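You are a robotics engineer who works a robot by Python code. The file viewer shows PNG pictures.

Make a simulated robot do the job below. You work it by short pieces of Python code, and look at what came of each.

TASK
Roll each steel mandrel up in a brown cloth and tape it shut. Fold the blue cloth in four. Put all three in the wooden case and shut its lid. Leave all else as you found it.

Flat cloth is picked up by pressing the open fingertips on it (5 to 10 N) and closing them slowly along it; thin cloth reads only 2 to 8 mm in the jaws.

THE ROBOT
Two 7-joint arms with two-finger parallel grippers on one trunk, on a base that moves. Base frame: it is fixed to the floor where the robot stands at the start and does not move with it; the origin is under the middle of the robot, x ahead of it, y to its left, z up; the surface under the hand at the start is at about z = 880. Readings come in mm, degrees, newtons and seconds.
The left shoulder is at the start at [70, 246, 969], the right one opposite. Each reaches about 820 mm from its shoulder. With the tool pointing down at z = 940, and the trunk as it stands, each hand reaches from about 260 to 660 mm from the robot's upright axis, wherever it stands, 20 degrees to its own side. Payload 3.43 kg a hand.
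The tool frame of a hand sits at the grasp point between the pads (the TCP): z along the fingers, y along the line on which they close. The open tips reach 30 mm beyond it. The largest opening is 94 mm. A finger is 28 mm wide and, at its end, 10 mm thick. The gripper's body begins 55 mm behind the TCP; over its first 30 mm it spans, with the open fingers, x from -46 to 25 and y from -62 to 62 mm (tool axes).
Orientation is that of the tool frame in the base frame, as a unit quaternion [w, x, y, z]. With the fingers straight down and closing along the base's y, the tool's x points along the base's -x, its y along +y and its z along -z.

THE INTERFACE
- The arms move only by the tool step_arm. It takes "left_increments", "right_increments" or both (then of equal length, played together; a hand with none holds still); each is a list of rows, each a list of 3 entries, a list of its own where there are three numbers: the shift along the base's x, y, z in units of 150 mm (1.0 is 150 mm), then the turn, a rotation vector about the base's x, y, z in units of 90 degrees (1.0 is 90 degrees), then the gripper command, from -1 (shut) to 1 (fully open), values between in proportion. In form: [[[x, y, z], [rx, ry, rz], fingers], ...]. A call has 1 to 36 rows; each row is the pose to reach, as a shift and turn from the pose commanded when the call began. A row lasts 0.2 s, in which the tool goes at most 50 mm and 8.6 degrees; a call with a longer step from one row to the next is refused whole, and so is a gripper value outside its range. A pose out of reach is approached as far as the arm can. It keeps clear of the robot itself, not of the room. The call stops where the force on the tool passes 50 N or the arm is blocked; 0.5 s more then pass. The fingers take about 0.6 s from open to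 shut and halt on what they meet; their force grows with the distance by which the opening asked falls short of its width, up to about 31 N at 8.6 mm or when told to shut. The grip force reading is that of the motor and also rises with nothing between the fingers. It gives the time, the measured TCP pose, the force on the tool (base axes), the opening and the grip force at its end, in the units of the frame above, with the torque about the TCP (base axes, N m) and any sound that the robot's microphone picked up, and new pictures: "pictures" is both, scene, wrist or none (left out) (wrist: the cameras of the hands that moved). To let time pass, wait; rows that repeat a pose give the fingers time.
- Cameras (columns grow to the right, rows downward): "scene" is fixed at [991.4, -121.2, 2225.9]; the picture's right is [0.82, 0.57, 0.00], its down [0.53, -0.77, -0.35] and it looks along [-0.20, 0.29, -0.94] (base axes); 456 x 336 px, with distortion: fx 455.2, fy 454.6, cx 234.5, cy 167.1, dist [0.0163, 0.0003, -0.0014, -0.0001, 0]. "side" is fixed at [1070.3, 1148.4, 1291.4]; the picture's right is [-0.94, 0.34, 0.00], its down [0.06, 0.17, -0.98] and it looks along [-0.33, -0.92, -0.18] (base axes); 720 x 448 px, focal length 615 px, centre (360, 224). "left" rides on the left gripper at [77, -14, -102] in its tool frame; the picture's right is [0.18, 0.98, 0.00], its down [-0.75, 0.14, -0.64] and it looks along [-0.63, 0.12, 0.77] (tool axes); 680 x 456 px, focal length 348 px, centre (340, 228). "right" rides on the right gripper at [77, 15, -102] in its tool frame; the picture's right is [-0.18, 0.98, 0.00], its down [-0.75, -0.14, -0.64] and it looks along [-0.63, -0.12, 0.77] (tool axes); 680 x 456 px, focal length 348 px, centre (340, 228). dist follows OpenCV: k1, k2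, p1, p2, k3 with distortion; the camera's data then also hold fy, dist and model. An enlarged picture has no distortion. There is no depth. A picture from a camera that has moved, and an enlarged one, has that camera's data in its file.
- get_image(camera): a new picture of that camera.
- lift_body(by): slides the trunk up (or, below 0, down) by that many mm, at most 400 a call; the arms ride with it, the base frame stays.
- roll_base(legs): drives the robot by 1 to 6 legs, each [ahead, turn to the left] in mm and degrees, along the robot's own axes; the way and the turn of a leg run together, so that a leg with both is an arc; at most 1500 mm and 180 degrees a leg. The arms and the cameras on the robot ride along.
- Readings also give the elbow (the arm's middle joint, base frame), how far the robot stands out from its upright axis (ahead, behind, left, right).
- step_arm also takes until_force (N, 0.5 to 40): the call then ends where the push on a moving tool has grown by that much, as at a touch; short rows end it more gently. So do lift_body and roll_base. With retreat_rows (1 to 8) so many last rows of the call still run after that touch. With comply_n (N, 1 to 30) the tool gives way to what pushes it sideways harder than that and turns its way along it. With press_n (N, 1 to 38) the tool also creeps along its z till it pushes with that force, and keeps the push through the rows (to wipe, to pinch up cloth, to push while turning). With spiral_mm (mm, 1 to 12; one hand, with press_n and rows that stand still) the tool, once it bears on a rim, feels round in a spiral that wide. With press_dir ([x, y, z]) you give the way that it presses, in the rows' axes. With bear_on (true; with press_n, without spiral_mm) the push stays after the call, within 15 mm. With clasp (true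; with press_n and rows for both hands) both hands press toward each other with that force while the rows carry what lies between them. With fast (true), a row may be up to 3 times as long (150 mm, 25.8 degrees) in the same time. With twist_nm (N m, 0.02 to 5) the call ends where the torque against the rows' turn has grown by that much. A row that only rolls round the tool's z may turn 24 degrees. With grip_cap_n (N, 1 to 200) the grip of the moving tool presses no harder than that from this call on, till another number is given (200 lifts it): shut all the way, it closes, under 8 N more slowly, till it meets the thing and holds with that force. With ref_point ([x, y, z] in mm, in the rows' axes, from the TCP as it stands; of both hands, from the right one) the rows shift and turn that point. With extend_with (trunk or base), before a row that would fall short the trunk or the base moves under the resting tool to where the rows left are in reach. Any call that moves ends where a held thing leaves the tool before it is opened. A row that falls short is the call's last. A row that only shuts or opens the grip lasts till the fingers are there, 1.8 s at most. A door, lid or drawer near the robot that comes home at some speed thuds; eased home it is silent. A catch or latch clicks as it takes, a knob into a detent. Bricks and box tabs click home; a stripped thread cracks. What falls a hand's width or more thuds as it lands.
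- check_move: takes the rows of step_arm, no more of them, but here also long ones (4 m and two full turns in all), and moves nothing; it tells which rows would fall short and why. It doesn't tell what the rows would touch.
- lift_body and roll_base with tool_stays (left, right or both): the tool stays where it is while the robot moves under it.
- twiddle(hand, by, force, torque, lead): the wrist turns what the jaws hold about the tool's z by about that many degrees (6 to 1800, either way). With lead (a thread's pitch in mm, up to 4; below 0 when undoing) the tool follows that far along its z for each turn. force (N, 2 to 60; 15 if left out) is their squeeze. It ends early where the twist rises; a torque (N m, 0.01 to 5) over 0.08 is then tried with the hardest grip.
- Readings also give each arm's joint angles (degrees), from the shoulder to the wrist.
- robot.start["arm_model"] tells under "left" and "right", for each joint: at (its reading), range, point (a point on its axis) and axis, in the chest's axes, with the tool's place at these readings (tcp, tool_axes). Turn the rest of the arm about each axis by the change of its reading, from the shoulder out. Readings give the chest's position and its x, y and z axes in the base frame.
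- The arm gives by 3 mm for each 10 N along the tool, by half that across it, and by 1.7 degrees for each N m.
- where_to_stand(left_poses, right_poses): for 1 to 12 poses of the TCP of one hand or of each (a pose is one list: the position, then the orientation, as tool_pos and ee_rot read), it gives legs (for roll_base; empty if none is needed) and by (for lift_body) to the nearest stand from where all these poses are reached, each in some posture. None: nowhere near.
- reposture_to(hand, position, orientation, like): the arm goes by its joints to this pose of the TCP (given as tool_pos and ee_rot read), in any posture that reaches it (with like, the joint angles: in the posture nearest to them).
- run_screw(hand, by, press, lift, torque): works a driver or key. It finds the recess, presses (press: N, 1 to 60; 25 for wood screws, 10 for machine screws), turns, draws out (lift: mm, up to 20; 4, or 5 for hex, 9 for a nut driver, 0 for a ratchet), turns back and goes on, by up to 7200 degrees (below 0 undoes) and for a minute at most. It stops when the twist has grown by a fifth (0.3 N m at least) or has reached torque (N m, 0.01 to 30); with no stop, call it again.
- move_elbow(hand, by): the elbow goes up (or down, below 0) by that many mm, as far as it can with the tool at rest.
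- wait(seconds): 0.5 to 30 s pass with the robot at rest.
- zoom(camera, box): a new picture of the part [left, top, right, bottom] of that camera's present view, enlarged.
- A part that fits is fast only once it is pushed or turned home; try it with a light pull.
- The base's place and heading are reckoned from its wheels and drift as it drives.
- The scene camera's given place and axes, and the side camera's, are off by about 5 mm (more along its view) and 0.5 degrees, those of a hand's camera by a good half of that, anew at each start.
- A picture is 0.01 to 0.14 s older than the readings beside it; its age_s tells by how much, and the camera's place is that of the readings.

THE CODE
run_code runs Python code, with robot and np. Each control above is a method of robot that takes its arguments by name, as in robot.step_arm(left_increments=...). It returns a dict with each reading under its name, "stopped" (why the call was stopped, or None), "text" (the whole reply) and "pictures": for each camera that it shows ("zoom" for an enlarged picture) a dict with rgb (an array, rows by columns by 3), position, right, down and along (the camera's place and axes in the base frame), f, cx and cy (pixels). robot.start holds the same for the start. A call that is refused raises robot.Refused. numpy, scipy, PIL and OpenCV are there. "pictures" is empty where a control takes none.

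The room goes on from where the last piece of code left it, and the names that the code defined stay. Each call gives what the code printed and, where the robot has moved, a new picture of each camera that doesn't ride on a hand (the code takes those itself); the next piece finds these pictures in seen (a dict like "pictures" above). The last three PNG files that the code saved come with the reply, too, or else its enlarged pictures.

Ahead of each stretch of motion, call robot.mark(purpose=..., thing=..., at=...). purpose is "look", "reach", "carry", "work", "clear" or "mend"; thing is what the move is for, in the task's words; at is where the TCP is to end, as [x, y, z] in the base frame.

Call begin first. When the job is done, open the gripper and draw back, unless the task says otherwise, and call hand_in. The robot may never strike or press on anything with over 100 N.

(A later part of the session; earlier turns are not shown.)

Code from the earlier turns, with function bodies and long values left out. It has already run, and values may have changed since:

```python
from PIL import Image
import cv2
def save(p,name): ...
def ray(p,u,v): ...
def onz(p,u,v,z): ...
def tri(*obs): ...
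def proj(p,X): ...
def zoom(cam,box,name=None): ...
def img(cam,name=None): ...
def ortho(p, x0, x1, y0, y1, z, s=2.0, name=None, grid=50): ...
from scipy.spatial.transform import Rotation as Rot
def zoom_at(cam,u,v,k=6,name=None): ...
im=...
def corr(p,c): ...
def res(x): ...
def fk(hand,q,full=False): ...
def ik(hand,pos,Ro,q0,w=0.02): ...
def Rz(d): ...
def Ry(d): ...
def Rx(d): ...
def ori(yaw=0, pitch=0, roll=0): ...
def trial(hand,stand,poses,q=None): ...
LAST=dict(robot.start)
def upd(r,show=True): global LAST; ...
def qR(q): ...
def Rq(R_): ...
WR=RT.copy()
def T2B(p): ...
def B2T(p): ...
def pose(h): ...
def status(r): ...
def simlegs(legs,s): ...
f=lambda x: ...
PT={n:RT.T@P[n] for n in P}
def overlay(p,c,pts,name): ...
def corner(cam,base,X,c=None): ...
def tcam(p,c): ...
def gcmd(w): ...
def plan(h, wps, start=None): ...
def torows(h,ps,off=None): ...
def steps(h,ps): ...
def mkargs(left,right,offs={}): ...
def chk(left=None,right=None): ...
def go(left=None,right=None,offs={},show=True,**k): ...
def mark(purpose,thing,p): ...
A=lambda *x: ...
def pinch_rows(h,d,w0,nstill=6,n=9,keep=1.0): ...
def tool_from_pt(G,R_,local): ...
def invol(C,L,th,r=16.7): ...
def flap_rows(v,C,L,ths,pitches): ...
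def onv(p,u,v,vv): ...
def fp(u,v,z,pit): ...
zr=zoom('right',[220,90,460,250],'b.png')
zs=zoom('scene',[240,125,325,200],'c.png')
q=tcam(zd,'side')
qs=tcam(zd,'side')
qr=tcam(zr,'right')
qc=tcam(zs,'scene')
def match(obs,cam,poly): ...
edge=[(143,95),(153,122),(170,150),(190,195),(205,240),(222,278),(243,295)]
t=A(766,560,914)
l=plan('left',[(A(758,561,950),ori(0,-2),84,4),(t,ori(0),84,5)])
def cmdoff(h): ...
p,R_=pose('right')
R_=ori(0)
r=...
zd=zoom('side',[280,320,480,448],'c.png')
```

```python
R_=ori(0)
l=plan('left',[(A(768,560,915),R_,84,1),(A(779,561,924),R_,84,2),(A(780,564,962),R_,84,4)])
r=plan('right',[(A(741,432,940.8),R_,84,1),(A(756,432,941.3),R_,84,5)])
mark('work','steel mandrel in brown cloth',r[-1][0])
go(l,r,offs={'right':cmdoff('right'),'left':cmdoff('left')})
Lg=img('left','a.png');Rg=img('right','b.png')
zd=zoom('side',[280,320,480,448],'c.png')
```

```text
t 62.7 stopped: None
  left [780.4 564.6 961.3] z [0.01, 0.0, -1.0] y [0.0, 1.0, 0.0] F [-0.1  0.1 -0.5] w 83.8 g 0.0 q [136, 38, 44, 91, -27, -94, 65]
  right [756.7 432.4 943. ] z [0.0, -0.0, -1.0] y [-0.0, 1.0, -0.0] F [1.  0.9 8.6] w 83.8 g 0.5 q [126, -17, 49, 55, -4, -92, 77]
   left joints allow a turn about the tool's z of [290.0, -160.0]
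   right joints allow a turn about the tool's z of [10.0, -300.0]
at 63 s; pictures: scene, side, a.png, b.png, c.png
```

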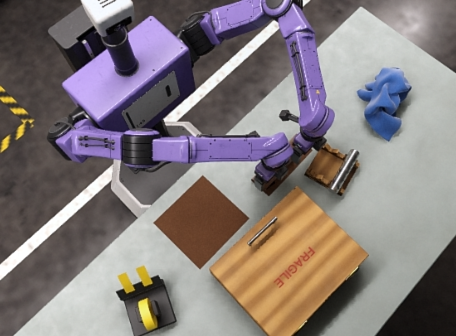

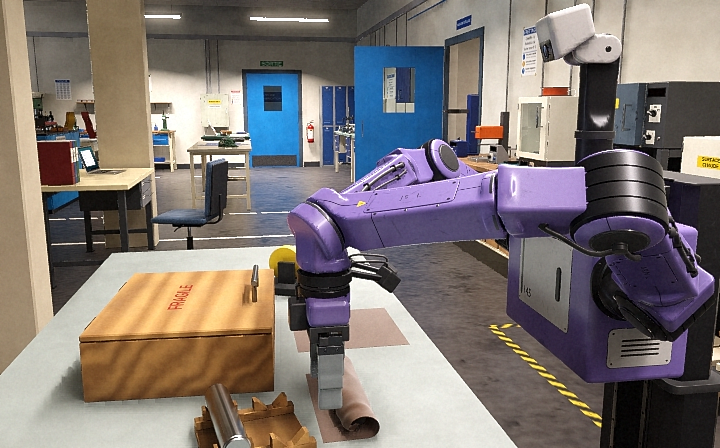

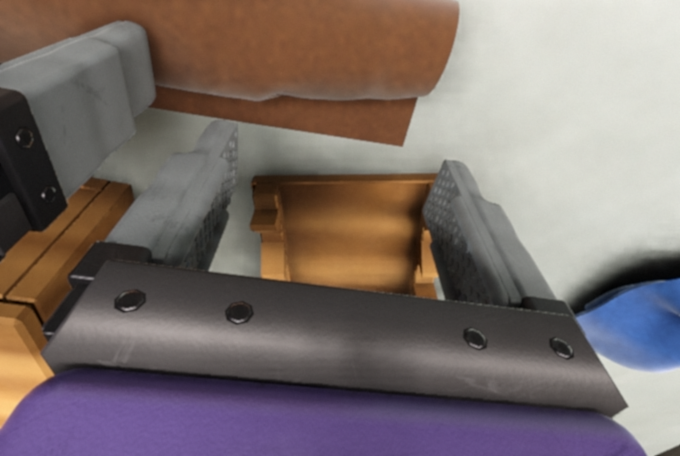

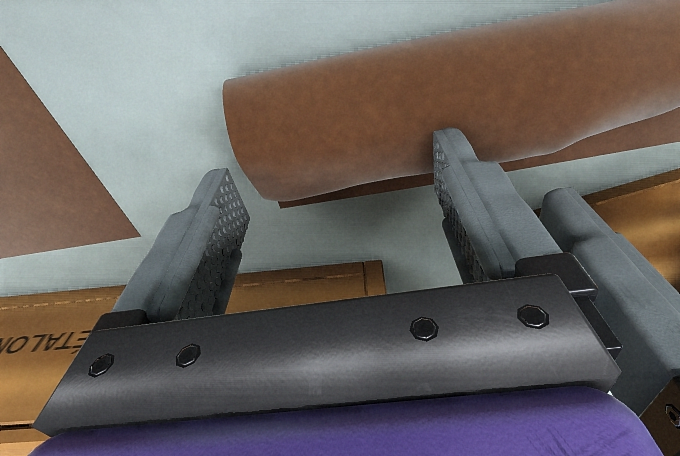

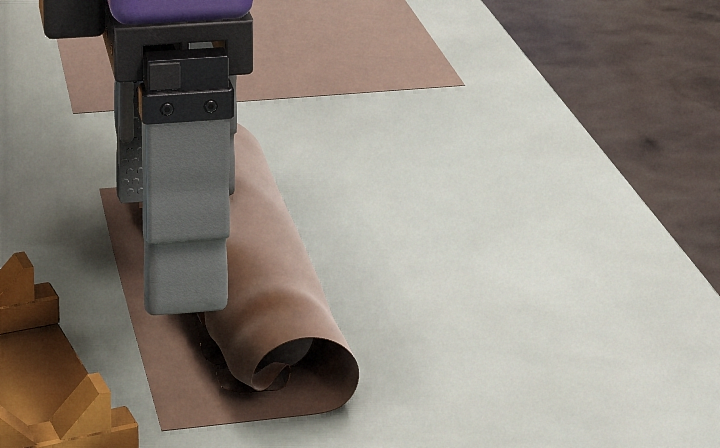

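```python
R_=ori(0)
T2=(PT['t2L']+PT['t2R'])/2;T1=(PT['t1L']+PT['t1R'])/2
Rtape=Rz(-24.85)@ori(90,37.7);wt=-Rtape[:,2];print(wt,T2,T1)
l=plan('left',[(A(738,560,954),R_,84,4),(A(734,560,941.2),R_,84,3),(A(735,560,941),R_,84,2),(A(778,560,941.6),R_,84,11)])
pr=pose('right')[0]+cmdoff('right')
r=[(pr,R_,84)]*7+plan('right',[(A(752,425,965),R_,84,3),(A(690,210,1040),Rz(-12)@ori(50,18),50,8),(T2+62*wt,Rtape,26,9)],start=(pr,R_,84))
chk(l,r)
mark('work','steel mandrel in brown cloth',l[-1][0])
go(l,r,offs={'right':cmdoff('right')})
Lg=img('left','a.png');Rg=img('right','b.png')
zd=zoom('side',[280,320,480,448],'c.png')
```

```text
[-0.6  0.3  0.8] [ 695.2  -20.5 1005.4] [ 674.1  -65.9 1005.1]
left 20 rows, max step (np.float64(14.7), 0.1)
right 27 rows, max step (np.float64(36.9), 7.0)
every row is in reach
t 68.7 stopped: None
  left [778.2 559.5 943.3] z [-0.0, -0.0, -1.0] y [-0.0, 1.0, -0.0] F [0.3 1.6 4. ] w 83.5 g 0.1 q [135, 38, 44, 92, -28, -92, 65]
  right [ 660.1   -4.7 1053.6] z [0.56, -0.27, -0.78] y [-0.71, 0.33, -0.62] F [ 0.5 -1.3 -3. ] w 25.4 g 0.1 q [151, 80, 60, 132, -60, -116, 19]
   left joints allow a turn about the tool's z of [290.0, -160.0]
   right joints allow a turn about the tool's z of [150.0, -190.0]
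at 69 s; pictures: scene, side, a.png, b.png, c.png
```

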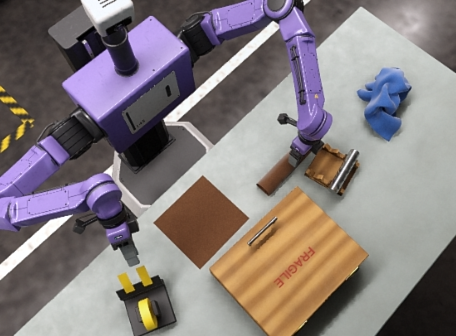

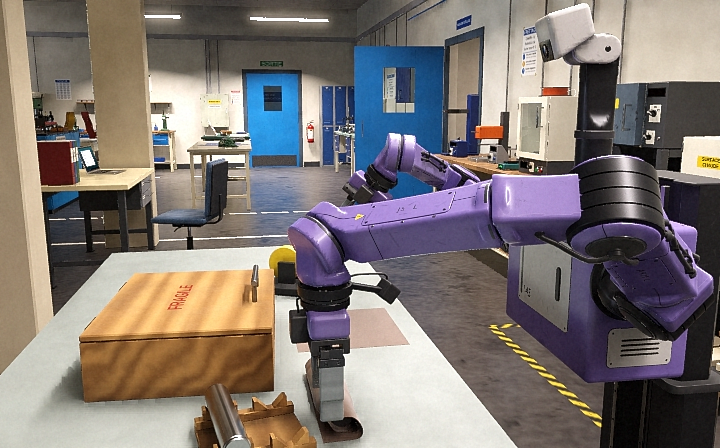

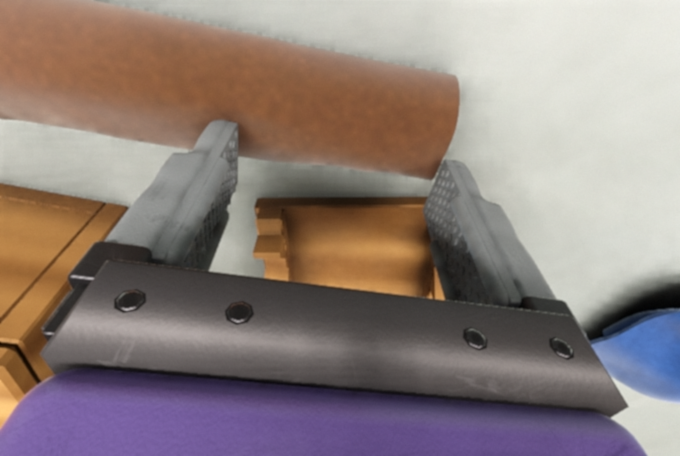

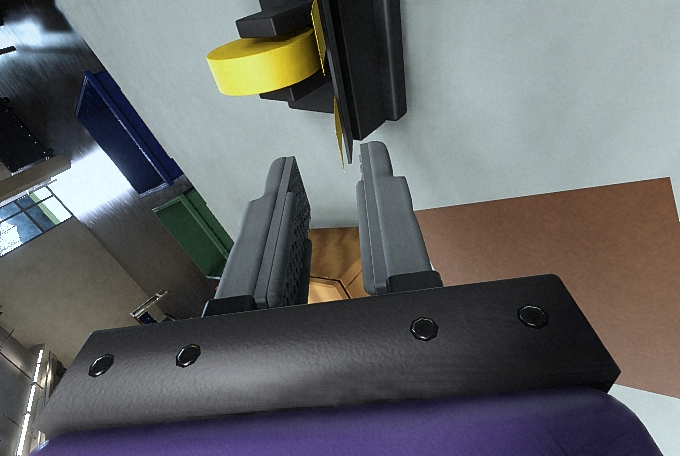

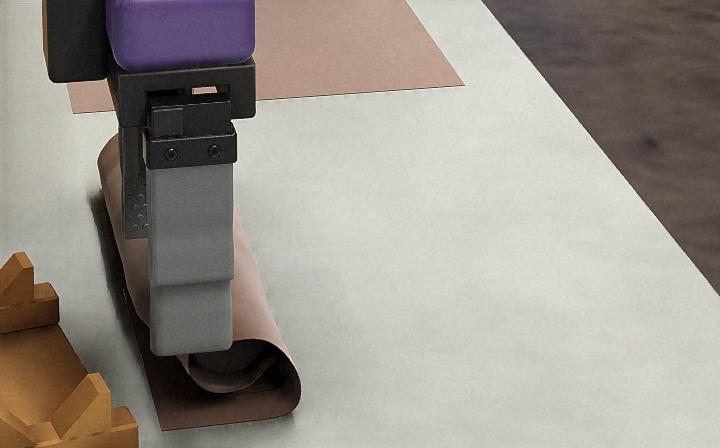

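```python
Rg_=ori(-90,15);Cr=A(765,495,897.8)
pre=Cr-Rg_[:,2]*56
l=plan('left',[(A(777,558,958),ori(0),84,2),(pre+[2,6,12],ori(-84,13),46,13),(pre,Rg_,45,3)])
chk(l)
mark('reach','rolled mandrel',Cr-Rg_[:,2]*24)
go(l,offs={'left':cmdoff('left')})
Lg=img('left','a.png')
zd=zoom('side',[280,340,440,448],'c.png')
q=tcam(Lg,'left')
im=Lg['rgb'].copy()
for du in(-17,0,17):
    a=proj(q,Cr+[du,-60,0]);b=proj(q,Cr+[du,75,0]);cv2.line(im,tuple(a.astype(int).tolist()),tuple(b.astype(int).tolist()),(0,255,0),1)
Image.fromarray(im).save('a.png')
```

```text
left 18 rows, max step (np.float64(7.7), 9.1)
every row is in reach
Traceback (most recent call last):
  File "code37", line 7, in <module>
    go(l,offs={'left':cmdoff('left')})
    ~~^^^^^^^^^^^^^^^^^^^^^^^^^^^^^^^^
  File "code17", line 53, in go
    r=robot.step_arm(**mkargs(left,right,offs),**k)
Refused: row 8 steps farther than a row can; nothing moved
at 69 s; pictures: scene, side
```

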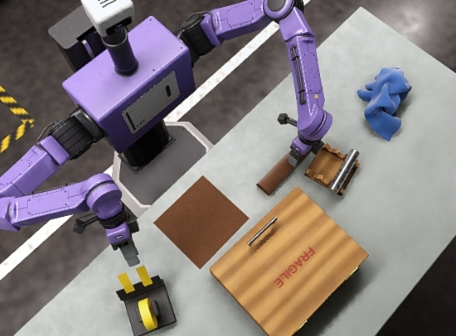

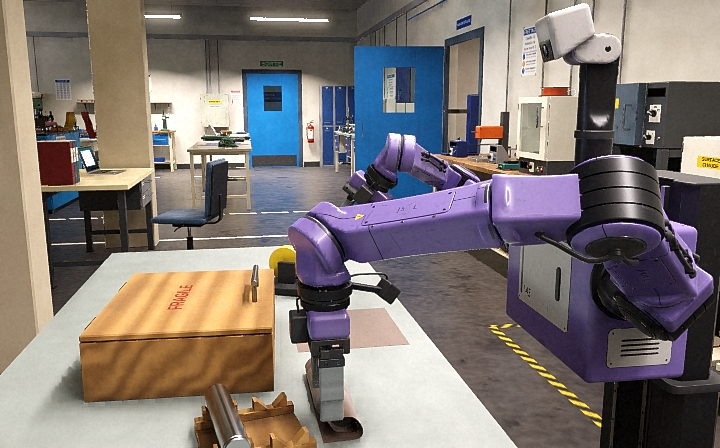

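```python
_plan=plan
def plan(h,wps,start=None,dmax=46,amax=8.3):
    wps=[list(w) for w in wps]
    for it in range(40):
        ps=_plan(h,[tuple(w) for w in wps],start)
        s=(pose(h) if start is None else tuple(start[:2]))
        l=[s]+ps;bad=None
        for i,(a,b) in enumerate(zip(l,l[1:])):
            if np.linalg.norm(np.array(a[0])-b[0])>dmax or Rot.from_matrix(a[1]@b[1].T).magnitude()*57.3>amax: bad=i;break
        if bad is None: return ps
        k=int(np.searchsorted(np.cumsum([w[3] for w in wps]),bad,side='right'));wps[k][3]+=1
    return ps
l=plan('left',[(A(777,558,958),ori(-6),84,2),(pre+[2,6,12],ori(-82,13),46,11),(pre,Rg_,45,3)])
chk(l)
mark('reach','rolled mandrel',Cr-Rg_[:,2]*24)
go(l,offs={'left':cmdoff('left')})
Lg=img('left')
zd=zoom('side',[280,340,440,448],'c.png')
def lines(p,c,segs,name):
    q=tcam(p,c);im=p['rgb'].copy()
    for a,b in segs:
        a=proj(q,a);b=proj(q,b);cv2.line(im,tuple(a.astype(int).tolist()),tuple(b.astype(int).tolist()),(0,255,0),1)
    Image.fromarray(im).save(name)
lines(Lg,'left',[(Cr+[du,-60,0],Cr+[du,75,0]) for du in(-17,0,17)],'a.png')
```

```text
left 17 rows, max step (np.float64(7.8), 7.8)
every row is in reach
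t 72.5 stopped: None
  left [750.5 494.6 951.1] z [0.26, 0.0, -0.97] y [0.97, 0.0, 0.26] F [1.1 0.1 0. ] w 43.9 g 0.2 q [126, 46, 65, 110, -53, -91, -2]
  right [ 660.6   -4.6 1053.4] z [0.56, -0.27, -0.78] y [-0.71, 0.33, -0.62] F [ 1.2 -1.5 -2.4] w 25.4 g 0.0 q [151, 80, 60, 132, -60, -116, 19]
   left joints allow a turn about the tool's z of [180.0, -250.0]
at 73 s; pictures: scene, side, c.png, a.png
```

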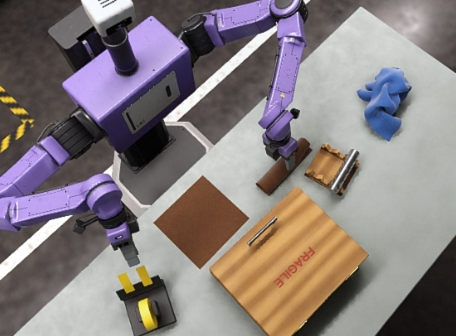

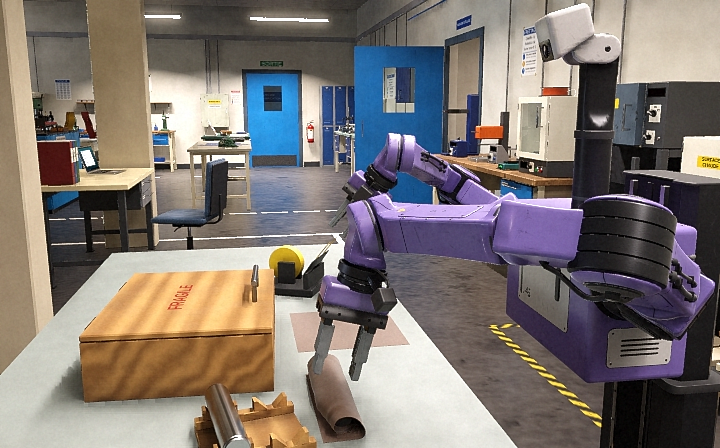

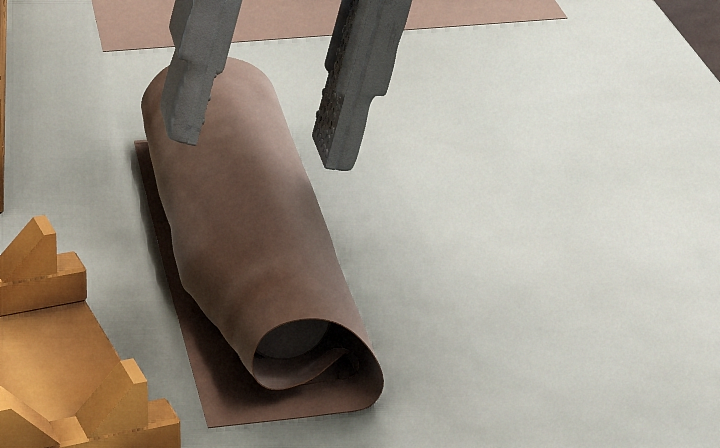

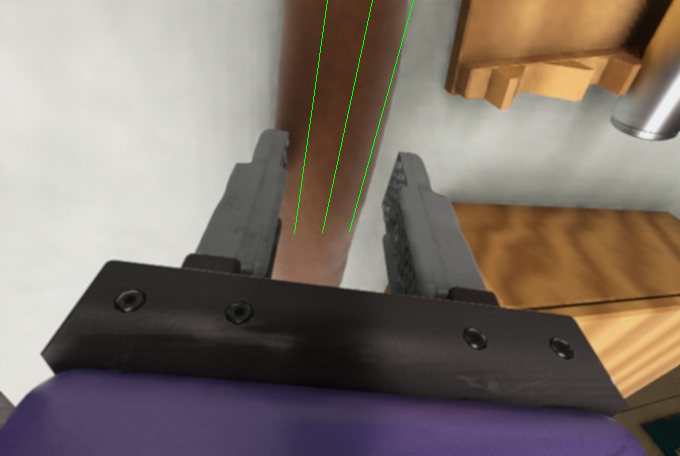

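```python
zd=zoom('side',[300,385,400,448],'c.png');q=tcam(zd,'side')
def circ(q,c,r,v,im,col=(0,255,0)):
    pts=np.array([proj(q,A(c[0]+r*np.cos(t),v,c[1]+r*np.sin(t))) for t in np.linspace(0,2*np.pi,40)])
    cv2.polylines(im,[pts.astype(np.int32)],True,col,1)
im=np.clip(zd['rgb'].astype(float)**.75*4.3,0,255).astype('u1');circ(q,(765,897.5),16,569,im);circ(q,(765,897.5),17,600,im,(255,255,0))
Image.fromarray(im).save('c.png')
zs=zoom('scene',[245,130,321,200]);ortho(tcam(zs,'scene'),700,850,370,620,900,s=3.5,name='a.png',grid=20);
```

```text
at 73 s; pictures: c.png, a.png
```

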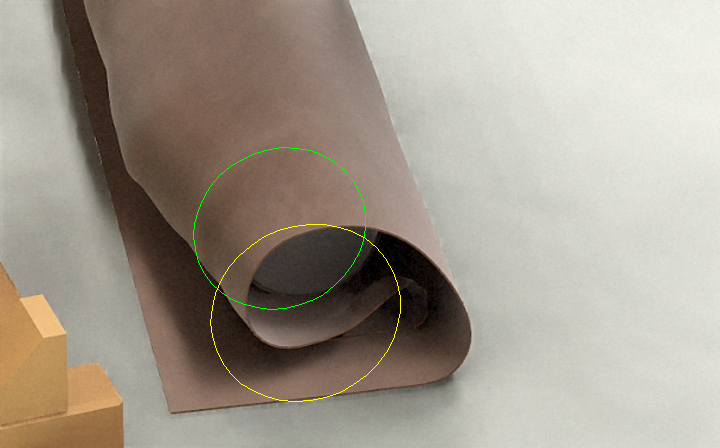

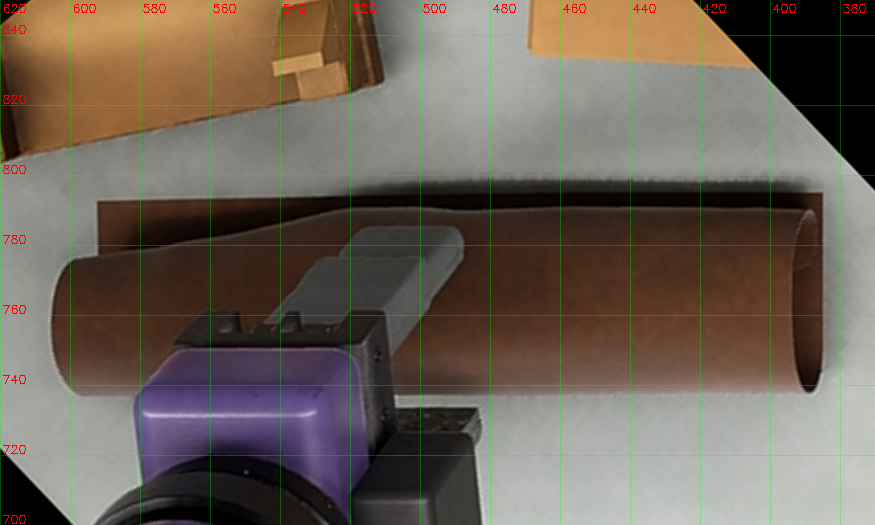

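```python
Ry90=ori(-90)
def stroke(uc,v,R_,w,h,ztcp,ph0,ph1,flat=None,r=17.,step=4.5):
    # returns waypoint rows of one rolling stroke and the new centre
    flat=2*h if flat is None else flat
    a0,a1=np.radians(ph0),np.radians(ph1)
    tot=r*a0+flat+r*a1;n=int(np.ceil(2*tot/step));out=[]
    for s in np.linspace(0,1,n+1):
        d=tot*(s-0.6*np.sin(2*np.pi*s)/(2*np.pi));c=uc+d
        if d<r*a0: f=d/r-a0;u=c+r*np.sin(f)-h
        elif d<=r*a0+flat: f=0;u=c-h+(d-r*a0)
        else: f=(d-r*a0-flat)/r;u=c-h+flat+r*np.sin(f)
        out.append((A(u,v,ztcp-r*(1-np.cos(f))),R_,w))
    return out,uc+tot
st,cn=stroke(763,492,Ry90,9,12.5,941.3,8,6);print(cn,st[0][0],st[-1][0])
l=plan('left',[(st[0][0]+[0,0,8],Ry90,9,4),(st[0][0],Ry90,9,3)])+st[1:]
chk(l)
mark('work','steel mandrel in brown cloth',l[-1][0])
go(l)
Lg=img('left','b.png')
zd=zoom('side',[280,375,400,448],'c.png')
zs=zoom('scene',[245,130,321,200]);ortho(tcam(zs,'scene'),700,850,370,620,900,s=3.5,name='a.png',grid=20);
```

```text
792.1538836197465 [748.1 492.  941.1] [806.4 492.  941.2]
left 20 rows, max step (np.float64(7.2), 5.2)
every row is in reach
t 77.0 stopped: None
  left [806.  492.2 943.5] z [0.0, -0.0, -1.0] y [1.0, -0.0, 0.0] F [-0.4  0.4  3.4] w 8.2 g 0.0 q [118, 32, 65, 82, -34, -102, -14]
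  right [ 660.2   -4.9 1053.5] z [0.56, -0.27, -0.78] y [-0.71, 0.33, -0.62] F [ 0.9 -1.4 -2.7] w 25.4 g 0.2 q [151, 80, 60, 132, -60, -116, 19]
   left joints allow a turn about the tool's z of [200.0, -240.0]
at 78 s; pictures: scene, side, b.png, c.png, a.png
```

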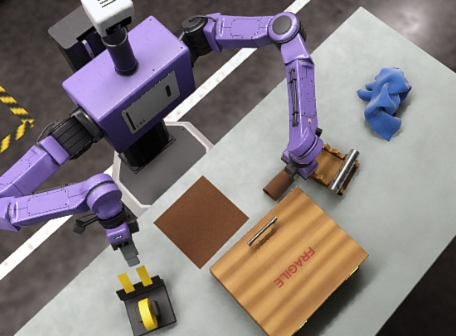

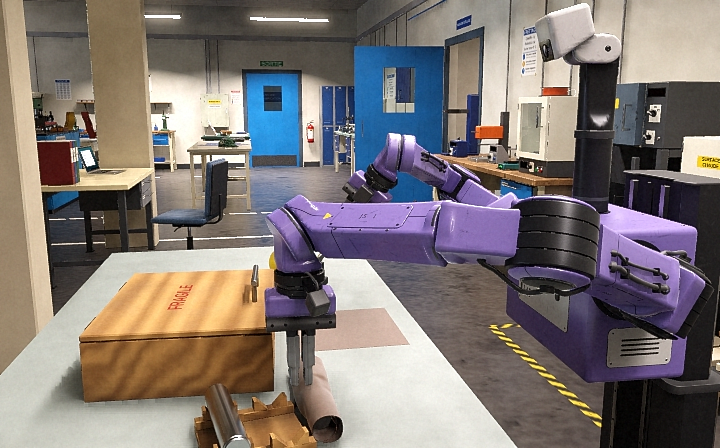

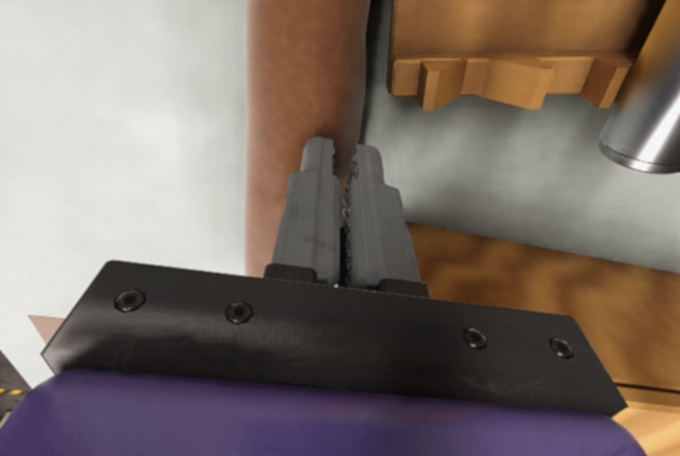

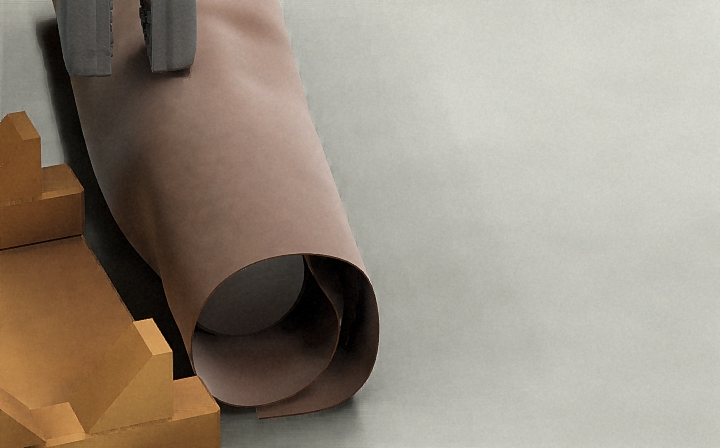

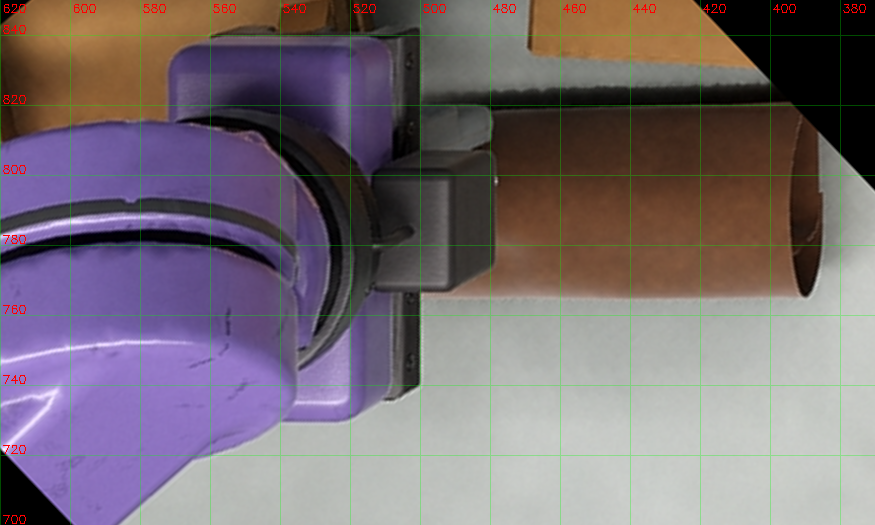

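```python
Rg_=ori(-90,10);Cr=A(792.5,490,897.8)
g0=Cr-Rg_[:,2]*24
l=plan('left',[(A(800,491,957),ori(-90,3),30,2),(Cr-Rg_[:,2]*54,Rg_,60,3),(g0,Rg_,60,5)])
chk(l)
mark('reach','rolled mandrel',g0)
go(l,offs={'left':cmdoff('left')},until_force=8)
Lg=img('left','b.png')
zd=zoom('side',[280,375,400,448],'c.png')
```

```text
left 10 rows, max step (np.float64(8.2), 3.0)
every row is in reach
t 83.4 stopped: None
  left [788.9 490.5 920.6] z [0.17, 0.0, -0.99] y [0.99, 0.0, 0.17] F [0.5 0.1 1.1] w 60.1 g 0.1 q [120, 39, 64, 97, -50, -90, -9]
  right [ 660.6   -4.8 1053.3] z [0.56, -0.27, -0.78] y [-0.71, 0.33, -0.62] F [ 1.4 -1.4 -2.8] w 25.4 g 0.1 q [151, 80, 60, 132, -60, -116, 19]
   left joints allow a turn about the tool's z of [200.0, -240.0]
at 83 s; pictures: scene, side, b.png, c.png
```

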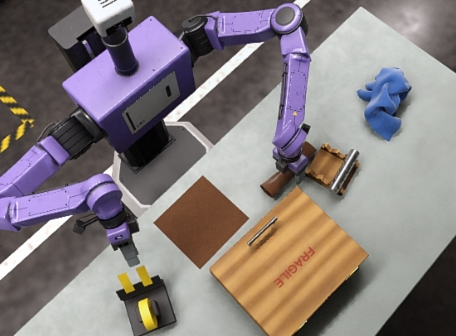

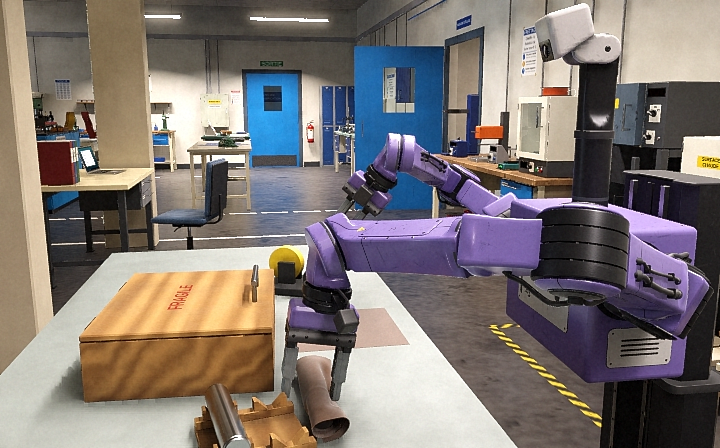

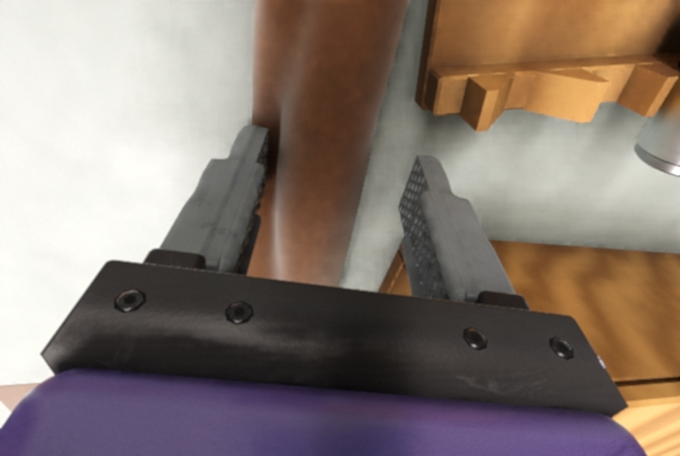

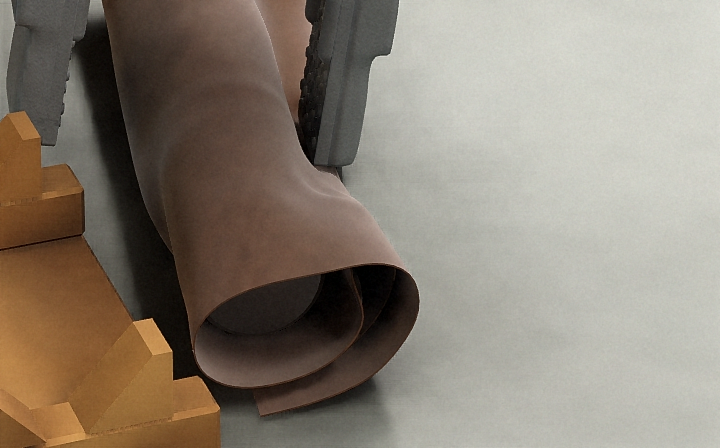

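```python
p,R_=pose('left');R_=Rg_
g1=A(790,490,897.8)-R_[:,2]*24
l=[(p+[-5,0,0],R_,60),(p+[-10,0,-1],R_,60),(p+[-10,0,-1.5],R_,60)]
for w in(54,48,42,36): l.append((A(g1[0]-(w-34)*0.3,490,g1[2]-(w-34)*0.09),R_,w))
l+=[(g1,R_,0)]*2
mark('work','rolled mandrel',g1)
go(l,grip_cap_n=20)
Lg=img('left','b.png')
zd=zoom('side',[280,375,400,448],'c.png')
```

```text
t 85.9 stopped: None
  left [785.6 489.8 921. ] z [0.18, -0.0, -0.98] y [0.98, 0.0, 0.18] F [-0.4  0.5 -0.2] w 34.0 g 18.3 q [119, 40, 65, 98, -50, -90, -8]
  right [ 660.6   -4.7 1053.4] z [0.56, -0.27, -0.78] y [-0.71, 0.33, -0.62] F [ 1.3 -1.3 -2.6] w 25.4 g 0.1 q [151, 80, 60, 132, -60, -116, 19]
   left joints allow a turn about the tool's z of [200.0, -240.0]
at 86 s; pictures: scene, side, b.png, c.png
```

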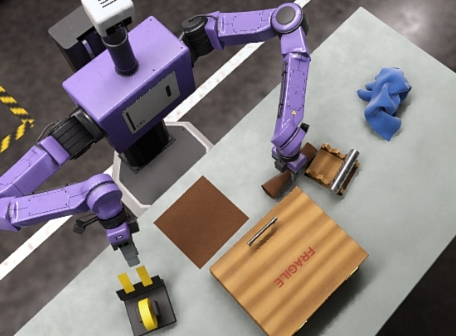

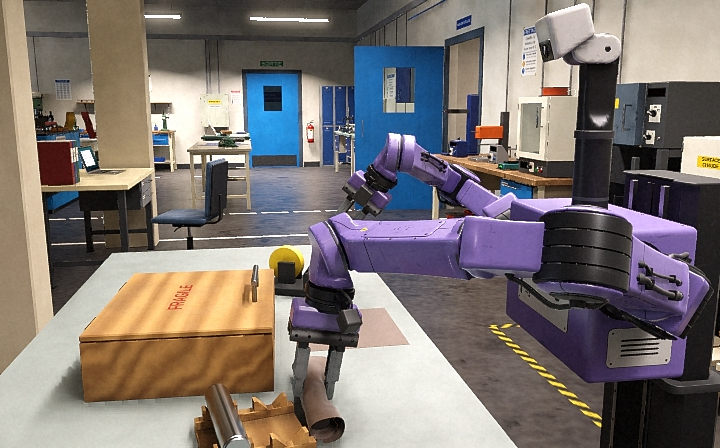

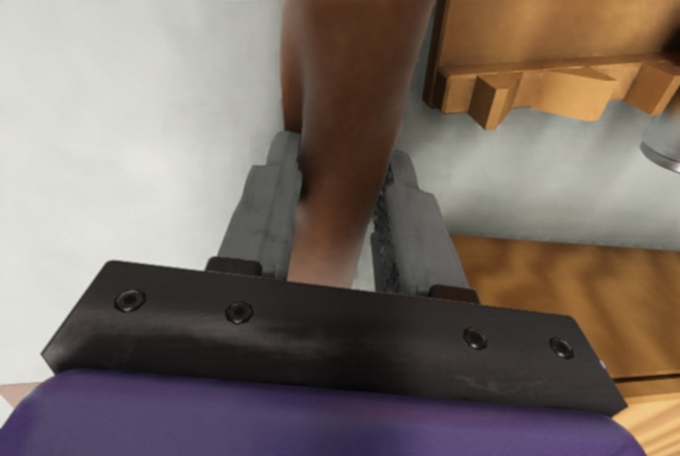

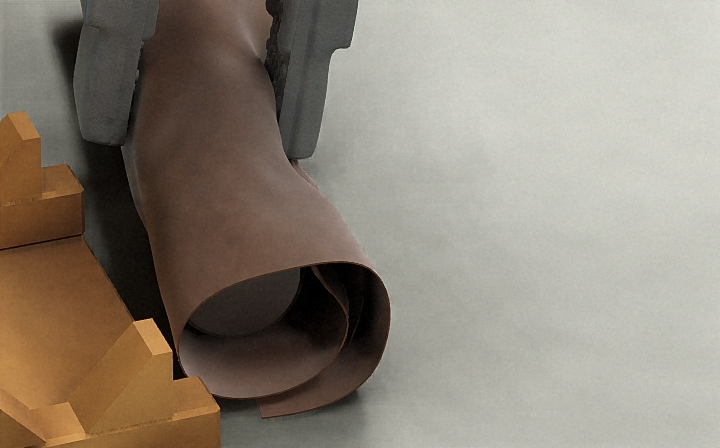

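```python
def grip_pose(C,pit,yaw=-90,d=24): R_=ori(yaw,pit);return A(*C)-R_[:,2]*d,R_
l=plan('left',[grip_pose((788,490,904.5),9)+(0,3),grip_pose((700,490,904.5),-13)+(0,8),grip_pose((690,490,897.6),-15)+(0,4)])
l+=[l[-1][:2]+(0,),l[-1][:2]+(46,),l[-1][:2]+(58,)]
chk(l)
mark('carry','rolled mandrel',l[-1][0])
go(l)
Lg=img('left','b.png')
zd=zoom('side',[330,365,450,440],'c.png')
```

```text
left 18 rows, max step (np.float64(13.7), 3.7)
every row is in reach
t 90.0 stopped: None
  left [696.5 490.3 920.4] z [-0.26, -0.0, -0.97] y [0.97, -0.01, -0.26] F [-0.5 -0.1 -0.3] w 58.1 g 0.1 q [123, 39, 60, 100, -21, -107, -4]
  right [ 660.9   -4.7 1053.4] z [0.56, -0.27, -0.78] y [-0.71, 0.33, -0.62] F [ 1.3 -1.6 -3.3] w 25.4 g 0.1 q [151, 80, 60, 132, -60, -116, 19]
   left_mean force [0.02, 0.01, 2.49]
   right_mean force [0.81, -1.76, -3.14]
   left joints allow a turn about the tool's z of [220.0, -240.0]
at 90 s; pictures: scene, side, b.png, c.png
```

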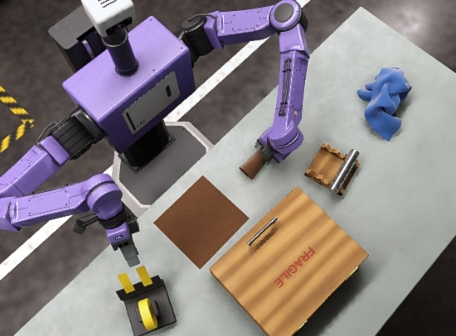

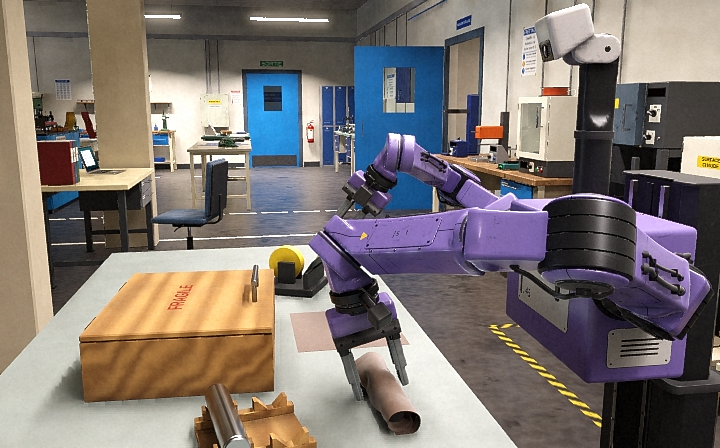

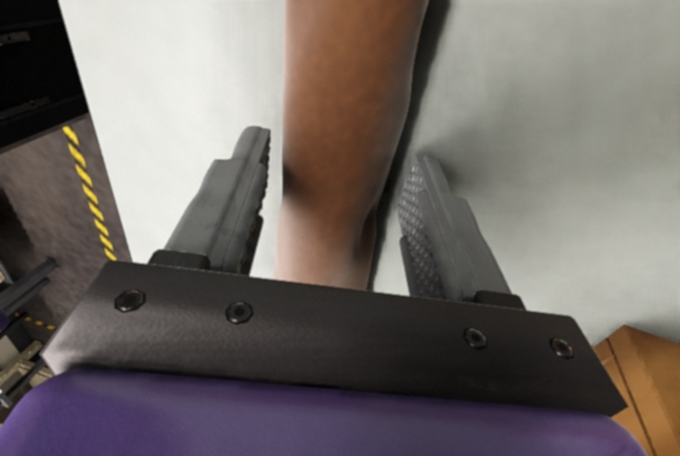

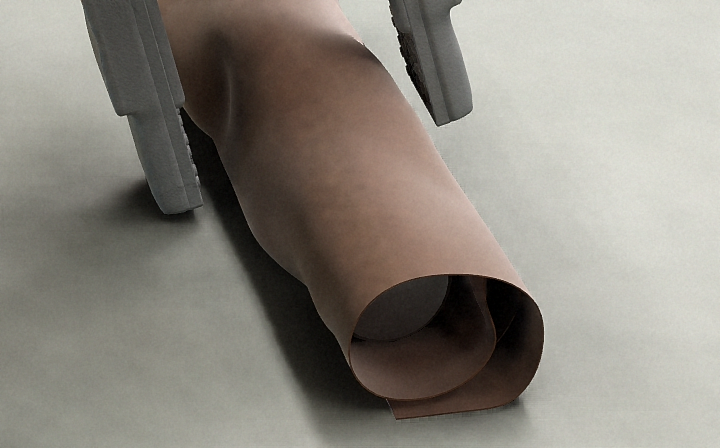

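```python
q=tcam(zd,'side');print('mandrel end bottom',onv(q,395,341,569),'tail corner',onz(q,395,419,881))
st,cn=stroke(691,492,Ry90,9,12.5,941.3,8,14);print(cn,st[0][0],st[-1][0])
l=plan('left',[(A(704,491,960),ori(-90,-9),50,4),(A(697,492,960),ori(-90,-3),12,3),(st[0][0]+[5,0,4.5],Ry90,9,3),(st[0][0],Ry90,9,2)])+st[1:]
chk(l)
mark('work','steel mandrel in brown cloth',l[-1][0])
go(l)
Lg=img('left','b.png')
zd=zoom('side',[320,365,440,440],'c.png')
```

```text
mandrel end bottom [688.  569.  882.9] tail corner [695.2 598.4 881. ]
722.5275314024587 [676.1 492.  941.1] [739.1 492.  940.8]
left 27 rows, max step (np.float64(13.9), 2.2)
every row is in reach
t 95.7 stopped: None
  left [739.1 491.5 941.2] z [-0.0, 0.0, -1.0] y [1.0, 0.01, -0.0] F [ 0.   0.  -0.7] w 9.6 g 0.0 q [124, 40, 63, 100, -35, -100, -5]
  right [ 660.7   -4.8 1053.4] z [0.56, -0.27, -0.78] y [-0.71, 0.33, -0.62] F [ 1.  -1.5 -3.5] w 25.4 g 0.2 q [151, 80, 60, 133, -60, -116, 19]
   left joints allow a turn about the tool's z of [210.0, -240.0]
at 96 s; pictures: scene, side, b.png, c.png
```

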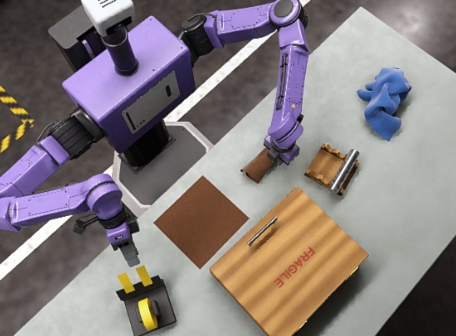

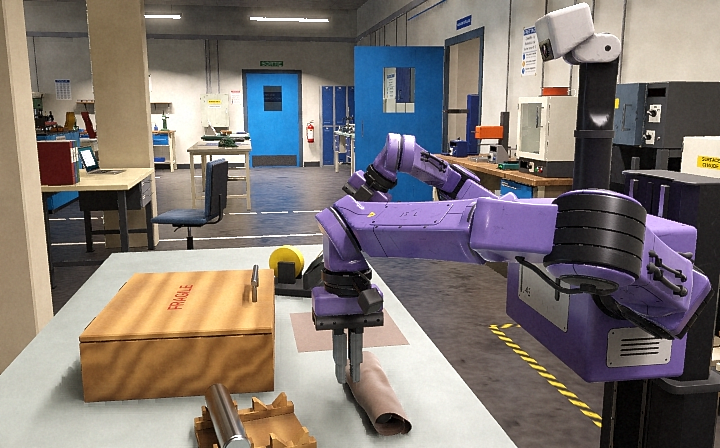

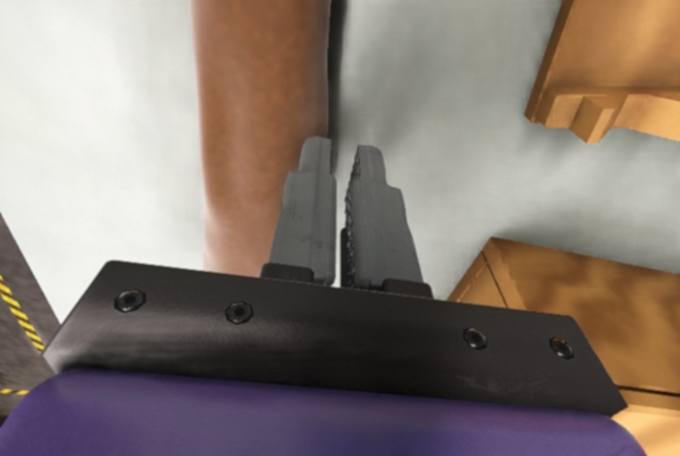

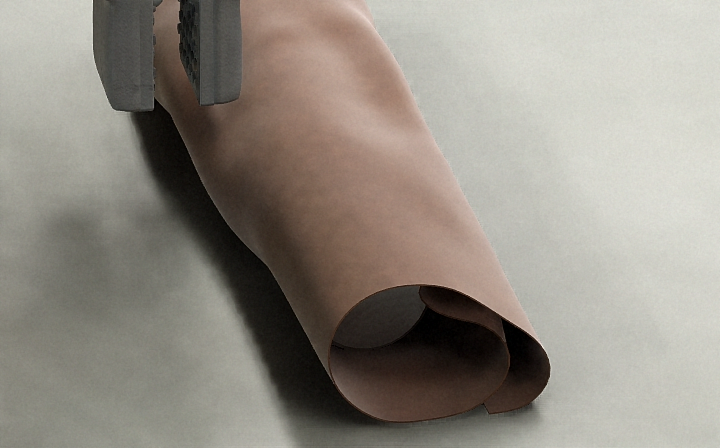

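```python
zd=zoom('side',[345,395,435,448]);q=tcam(zd,'side')
im=np.clip(zd['rgb'].astype(float)**.6*10,0,255).astype('u1');circ(q,(713,897.3),16,569,im);circ(q,(713,897.3),17,600,im,(255,255,0))
Image.fromarray(im).save('c.png')
ortho(tcam(Lg,'left'),660,770,440,600,900,s=4,name='b.png',grid=10)
zs=zoom('scene',[230,125,306,195]);ortho(tcam(zs,'scene'),650,800,370,620,900,s=3.5,name='a.png',grid=20);
```

```text
at 96 s; pictures: c.png, b.png, a.png
```

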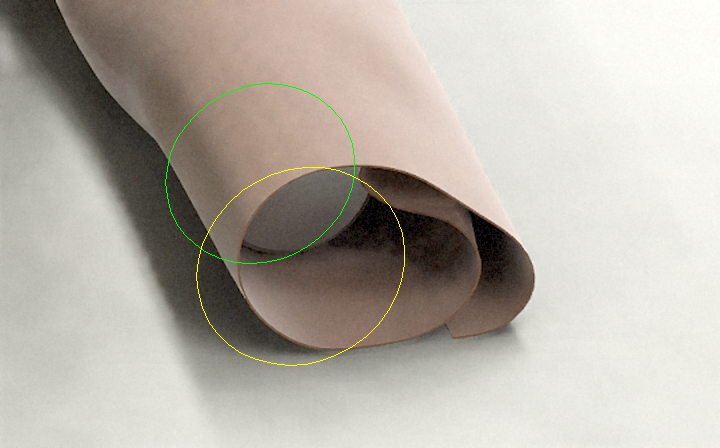

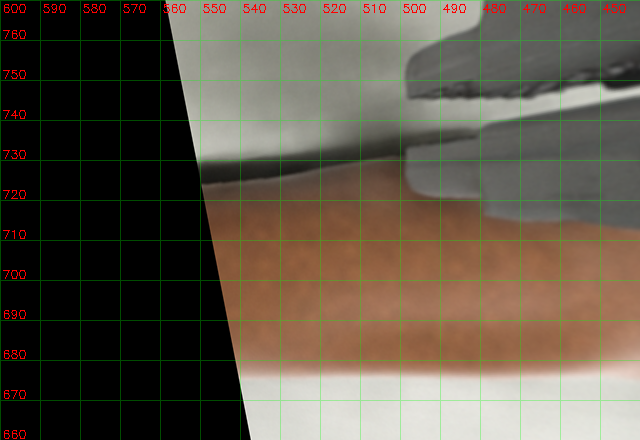

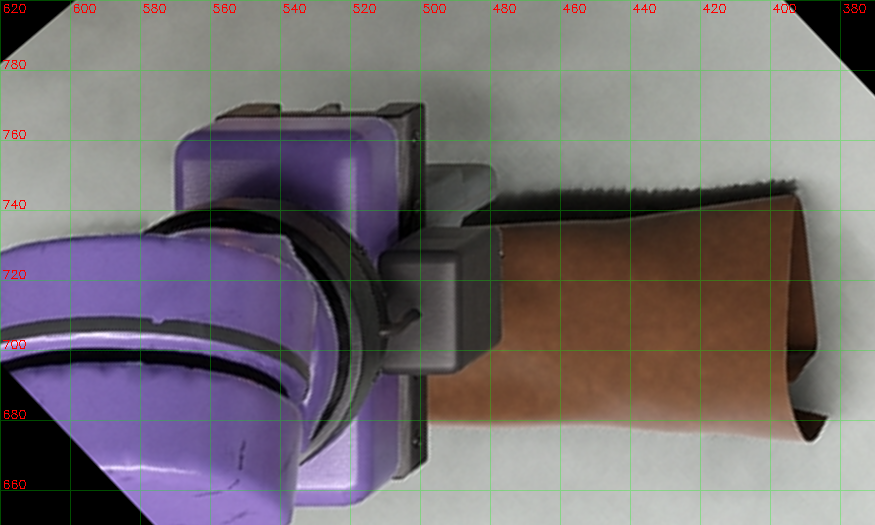

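```python
def back_stroke(uc,v,R_,w,hf,ph0=-85,flat=3,zc=897.4,rho=20.3,intf=1.6,n=14):
    out=[]
    for s in np.linspace(0,1,n+1):
        f=np.radians(ph0)*(1-s);c=uc+16.7*1.17*(f-np.radians(ph0))
        cu=c+rho*np.sin(f);cz=zc+rho*np.cos(f)-intf*np.cos(f)**4-0.8*np.cos(f)
        out.append((A(cu+3-hf,v,cz-3+30),R_,w))
    p=out[-1][0];k=int(np.ceil(2*flat/4))
    out+=[(p+[2*flat*(i+1)/k,0,0],R_,w) for i in range(k)]
    return out,c+flat
st,cn=back_stroke(710.5,492,Ry90,9,14.5);print(cn,st[0][0],st[-1][0])
l=plan('left',[(A(730,492,956),Ry90,9,2),(A(662,492,950),Ry90,9,4),(A(653,492,919),Ry90,9,4),(A(676,492,917),Ry90,9,5),(st[0][0],Ry90,9,3)])+st[1:]
chk(l)
mark('work','steel mandrel in brown cloth',l[-1][0])
go(l)
Lg=img('left','b.png')
zd=zoom('side',[300,365,420,440],'c.png')
zs=zoom('scene',[235,125,311,195]);ortho(tcam(zs,'scene'),680,830,370,620,900,s=3.5,name='a.png',grid=20);
```

```text
742.4866900165097 [678.8 492.  926.1] [734.  492.  942.3]
left 34 rows, max step (np.float64(21.7), 0.2)
every row is in reach
t 102.8 stopped: None
  left [733.8 492.  943.6] z [-0.0, 0.0, -1.0] y [1.0, -0.0, -0.0] F [-0.2  0.3  2.3] w 9.6 g 0.1 q [124, 41, 64, 102, -35, -100, -4]
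  right [ 660.4   -4.8 1053.4] z [0.56, -0.27, -0.78] y [-0.71, 0.33, -0.62] F [ 1.1 -2.  -3.2] w 25.4 g 0.0 q [151, 80, 60, 132, -60, -116, 19]
   left joints allow a turn about the tool's z of [210.0, -240.0]
at 103 s; pictures: scene, side, b.png, c.png, a.png
```

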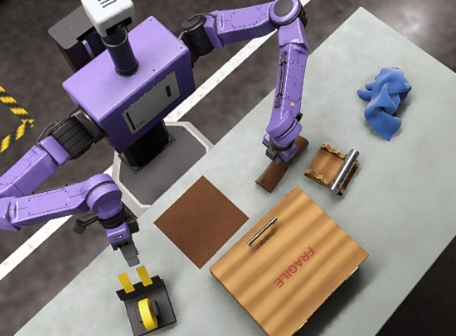

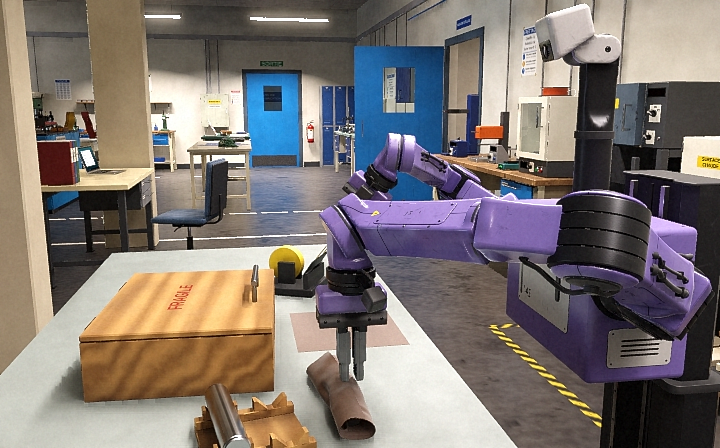

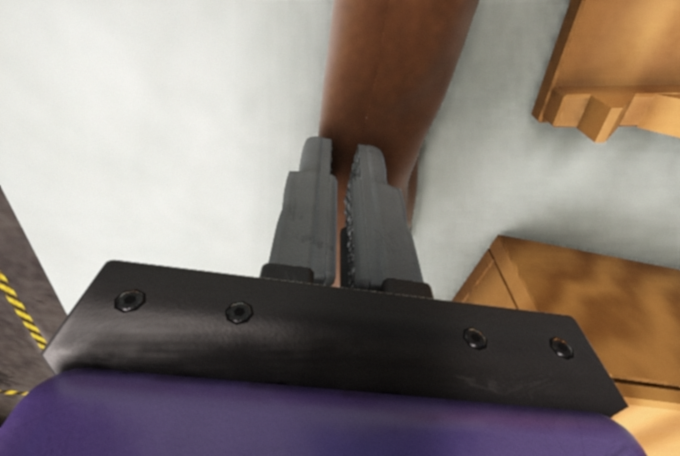

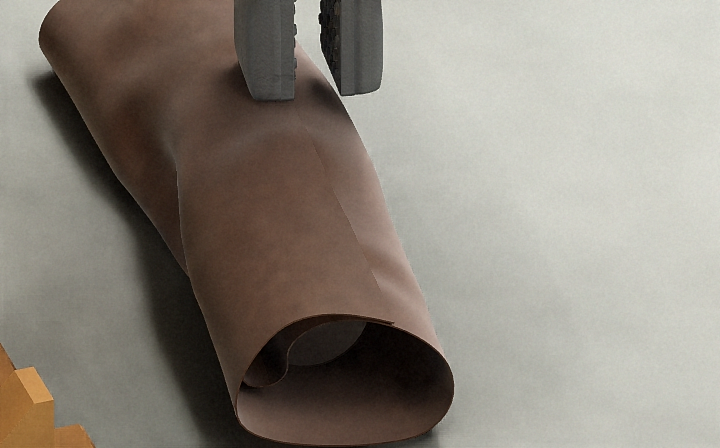

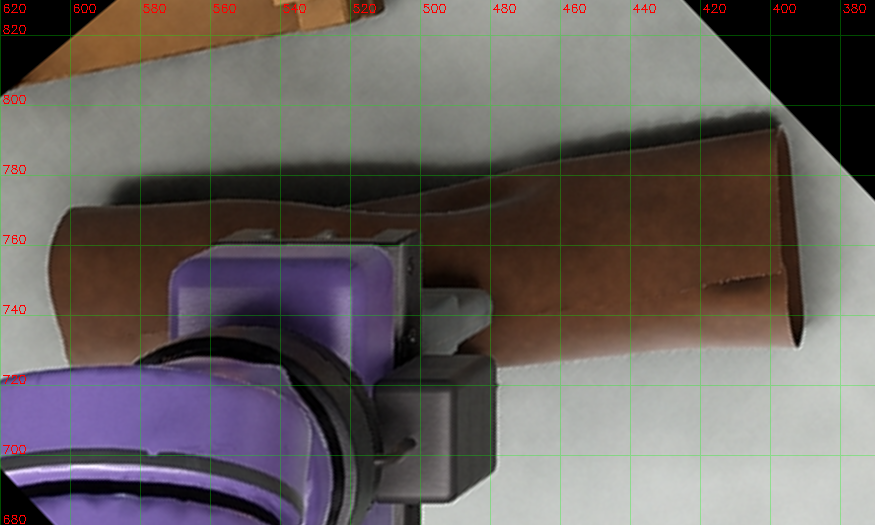

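```python
zd=zoom('side',[315,395,405,448]);q=tcam(zd,'side')
im=np.clip(zd['rgb'].astype(float)**.6*10,0,255).astype('u1');circ(q,(743,897.3),16,566,im)
Image.fromarray(im).save('c.png')
zs=zoom('scene',[250,160,300,200]);Image.fromarray(np.clip(cv2.resize(zs['rgb'],None,fx=2,fy=2,interpolation=cv2.INTER_CUBIC).astype(float)**.7*5.5,0,255).astype('u1')).save('a.png')
```

```text
at 103 s; pictures: c.png, a.png
```

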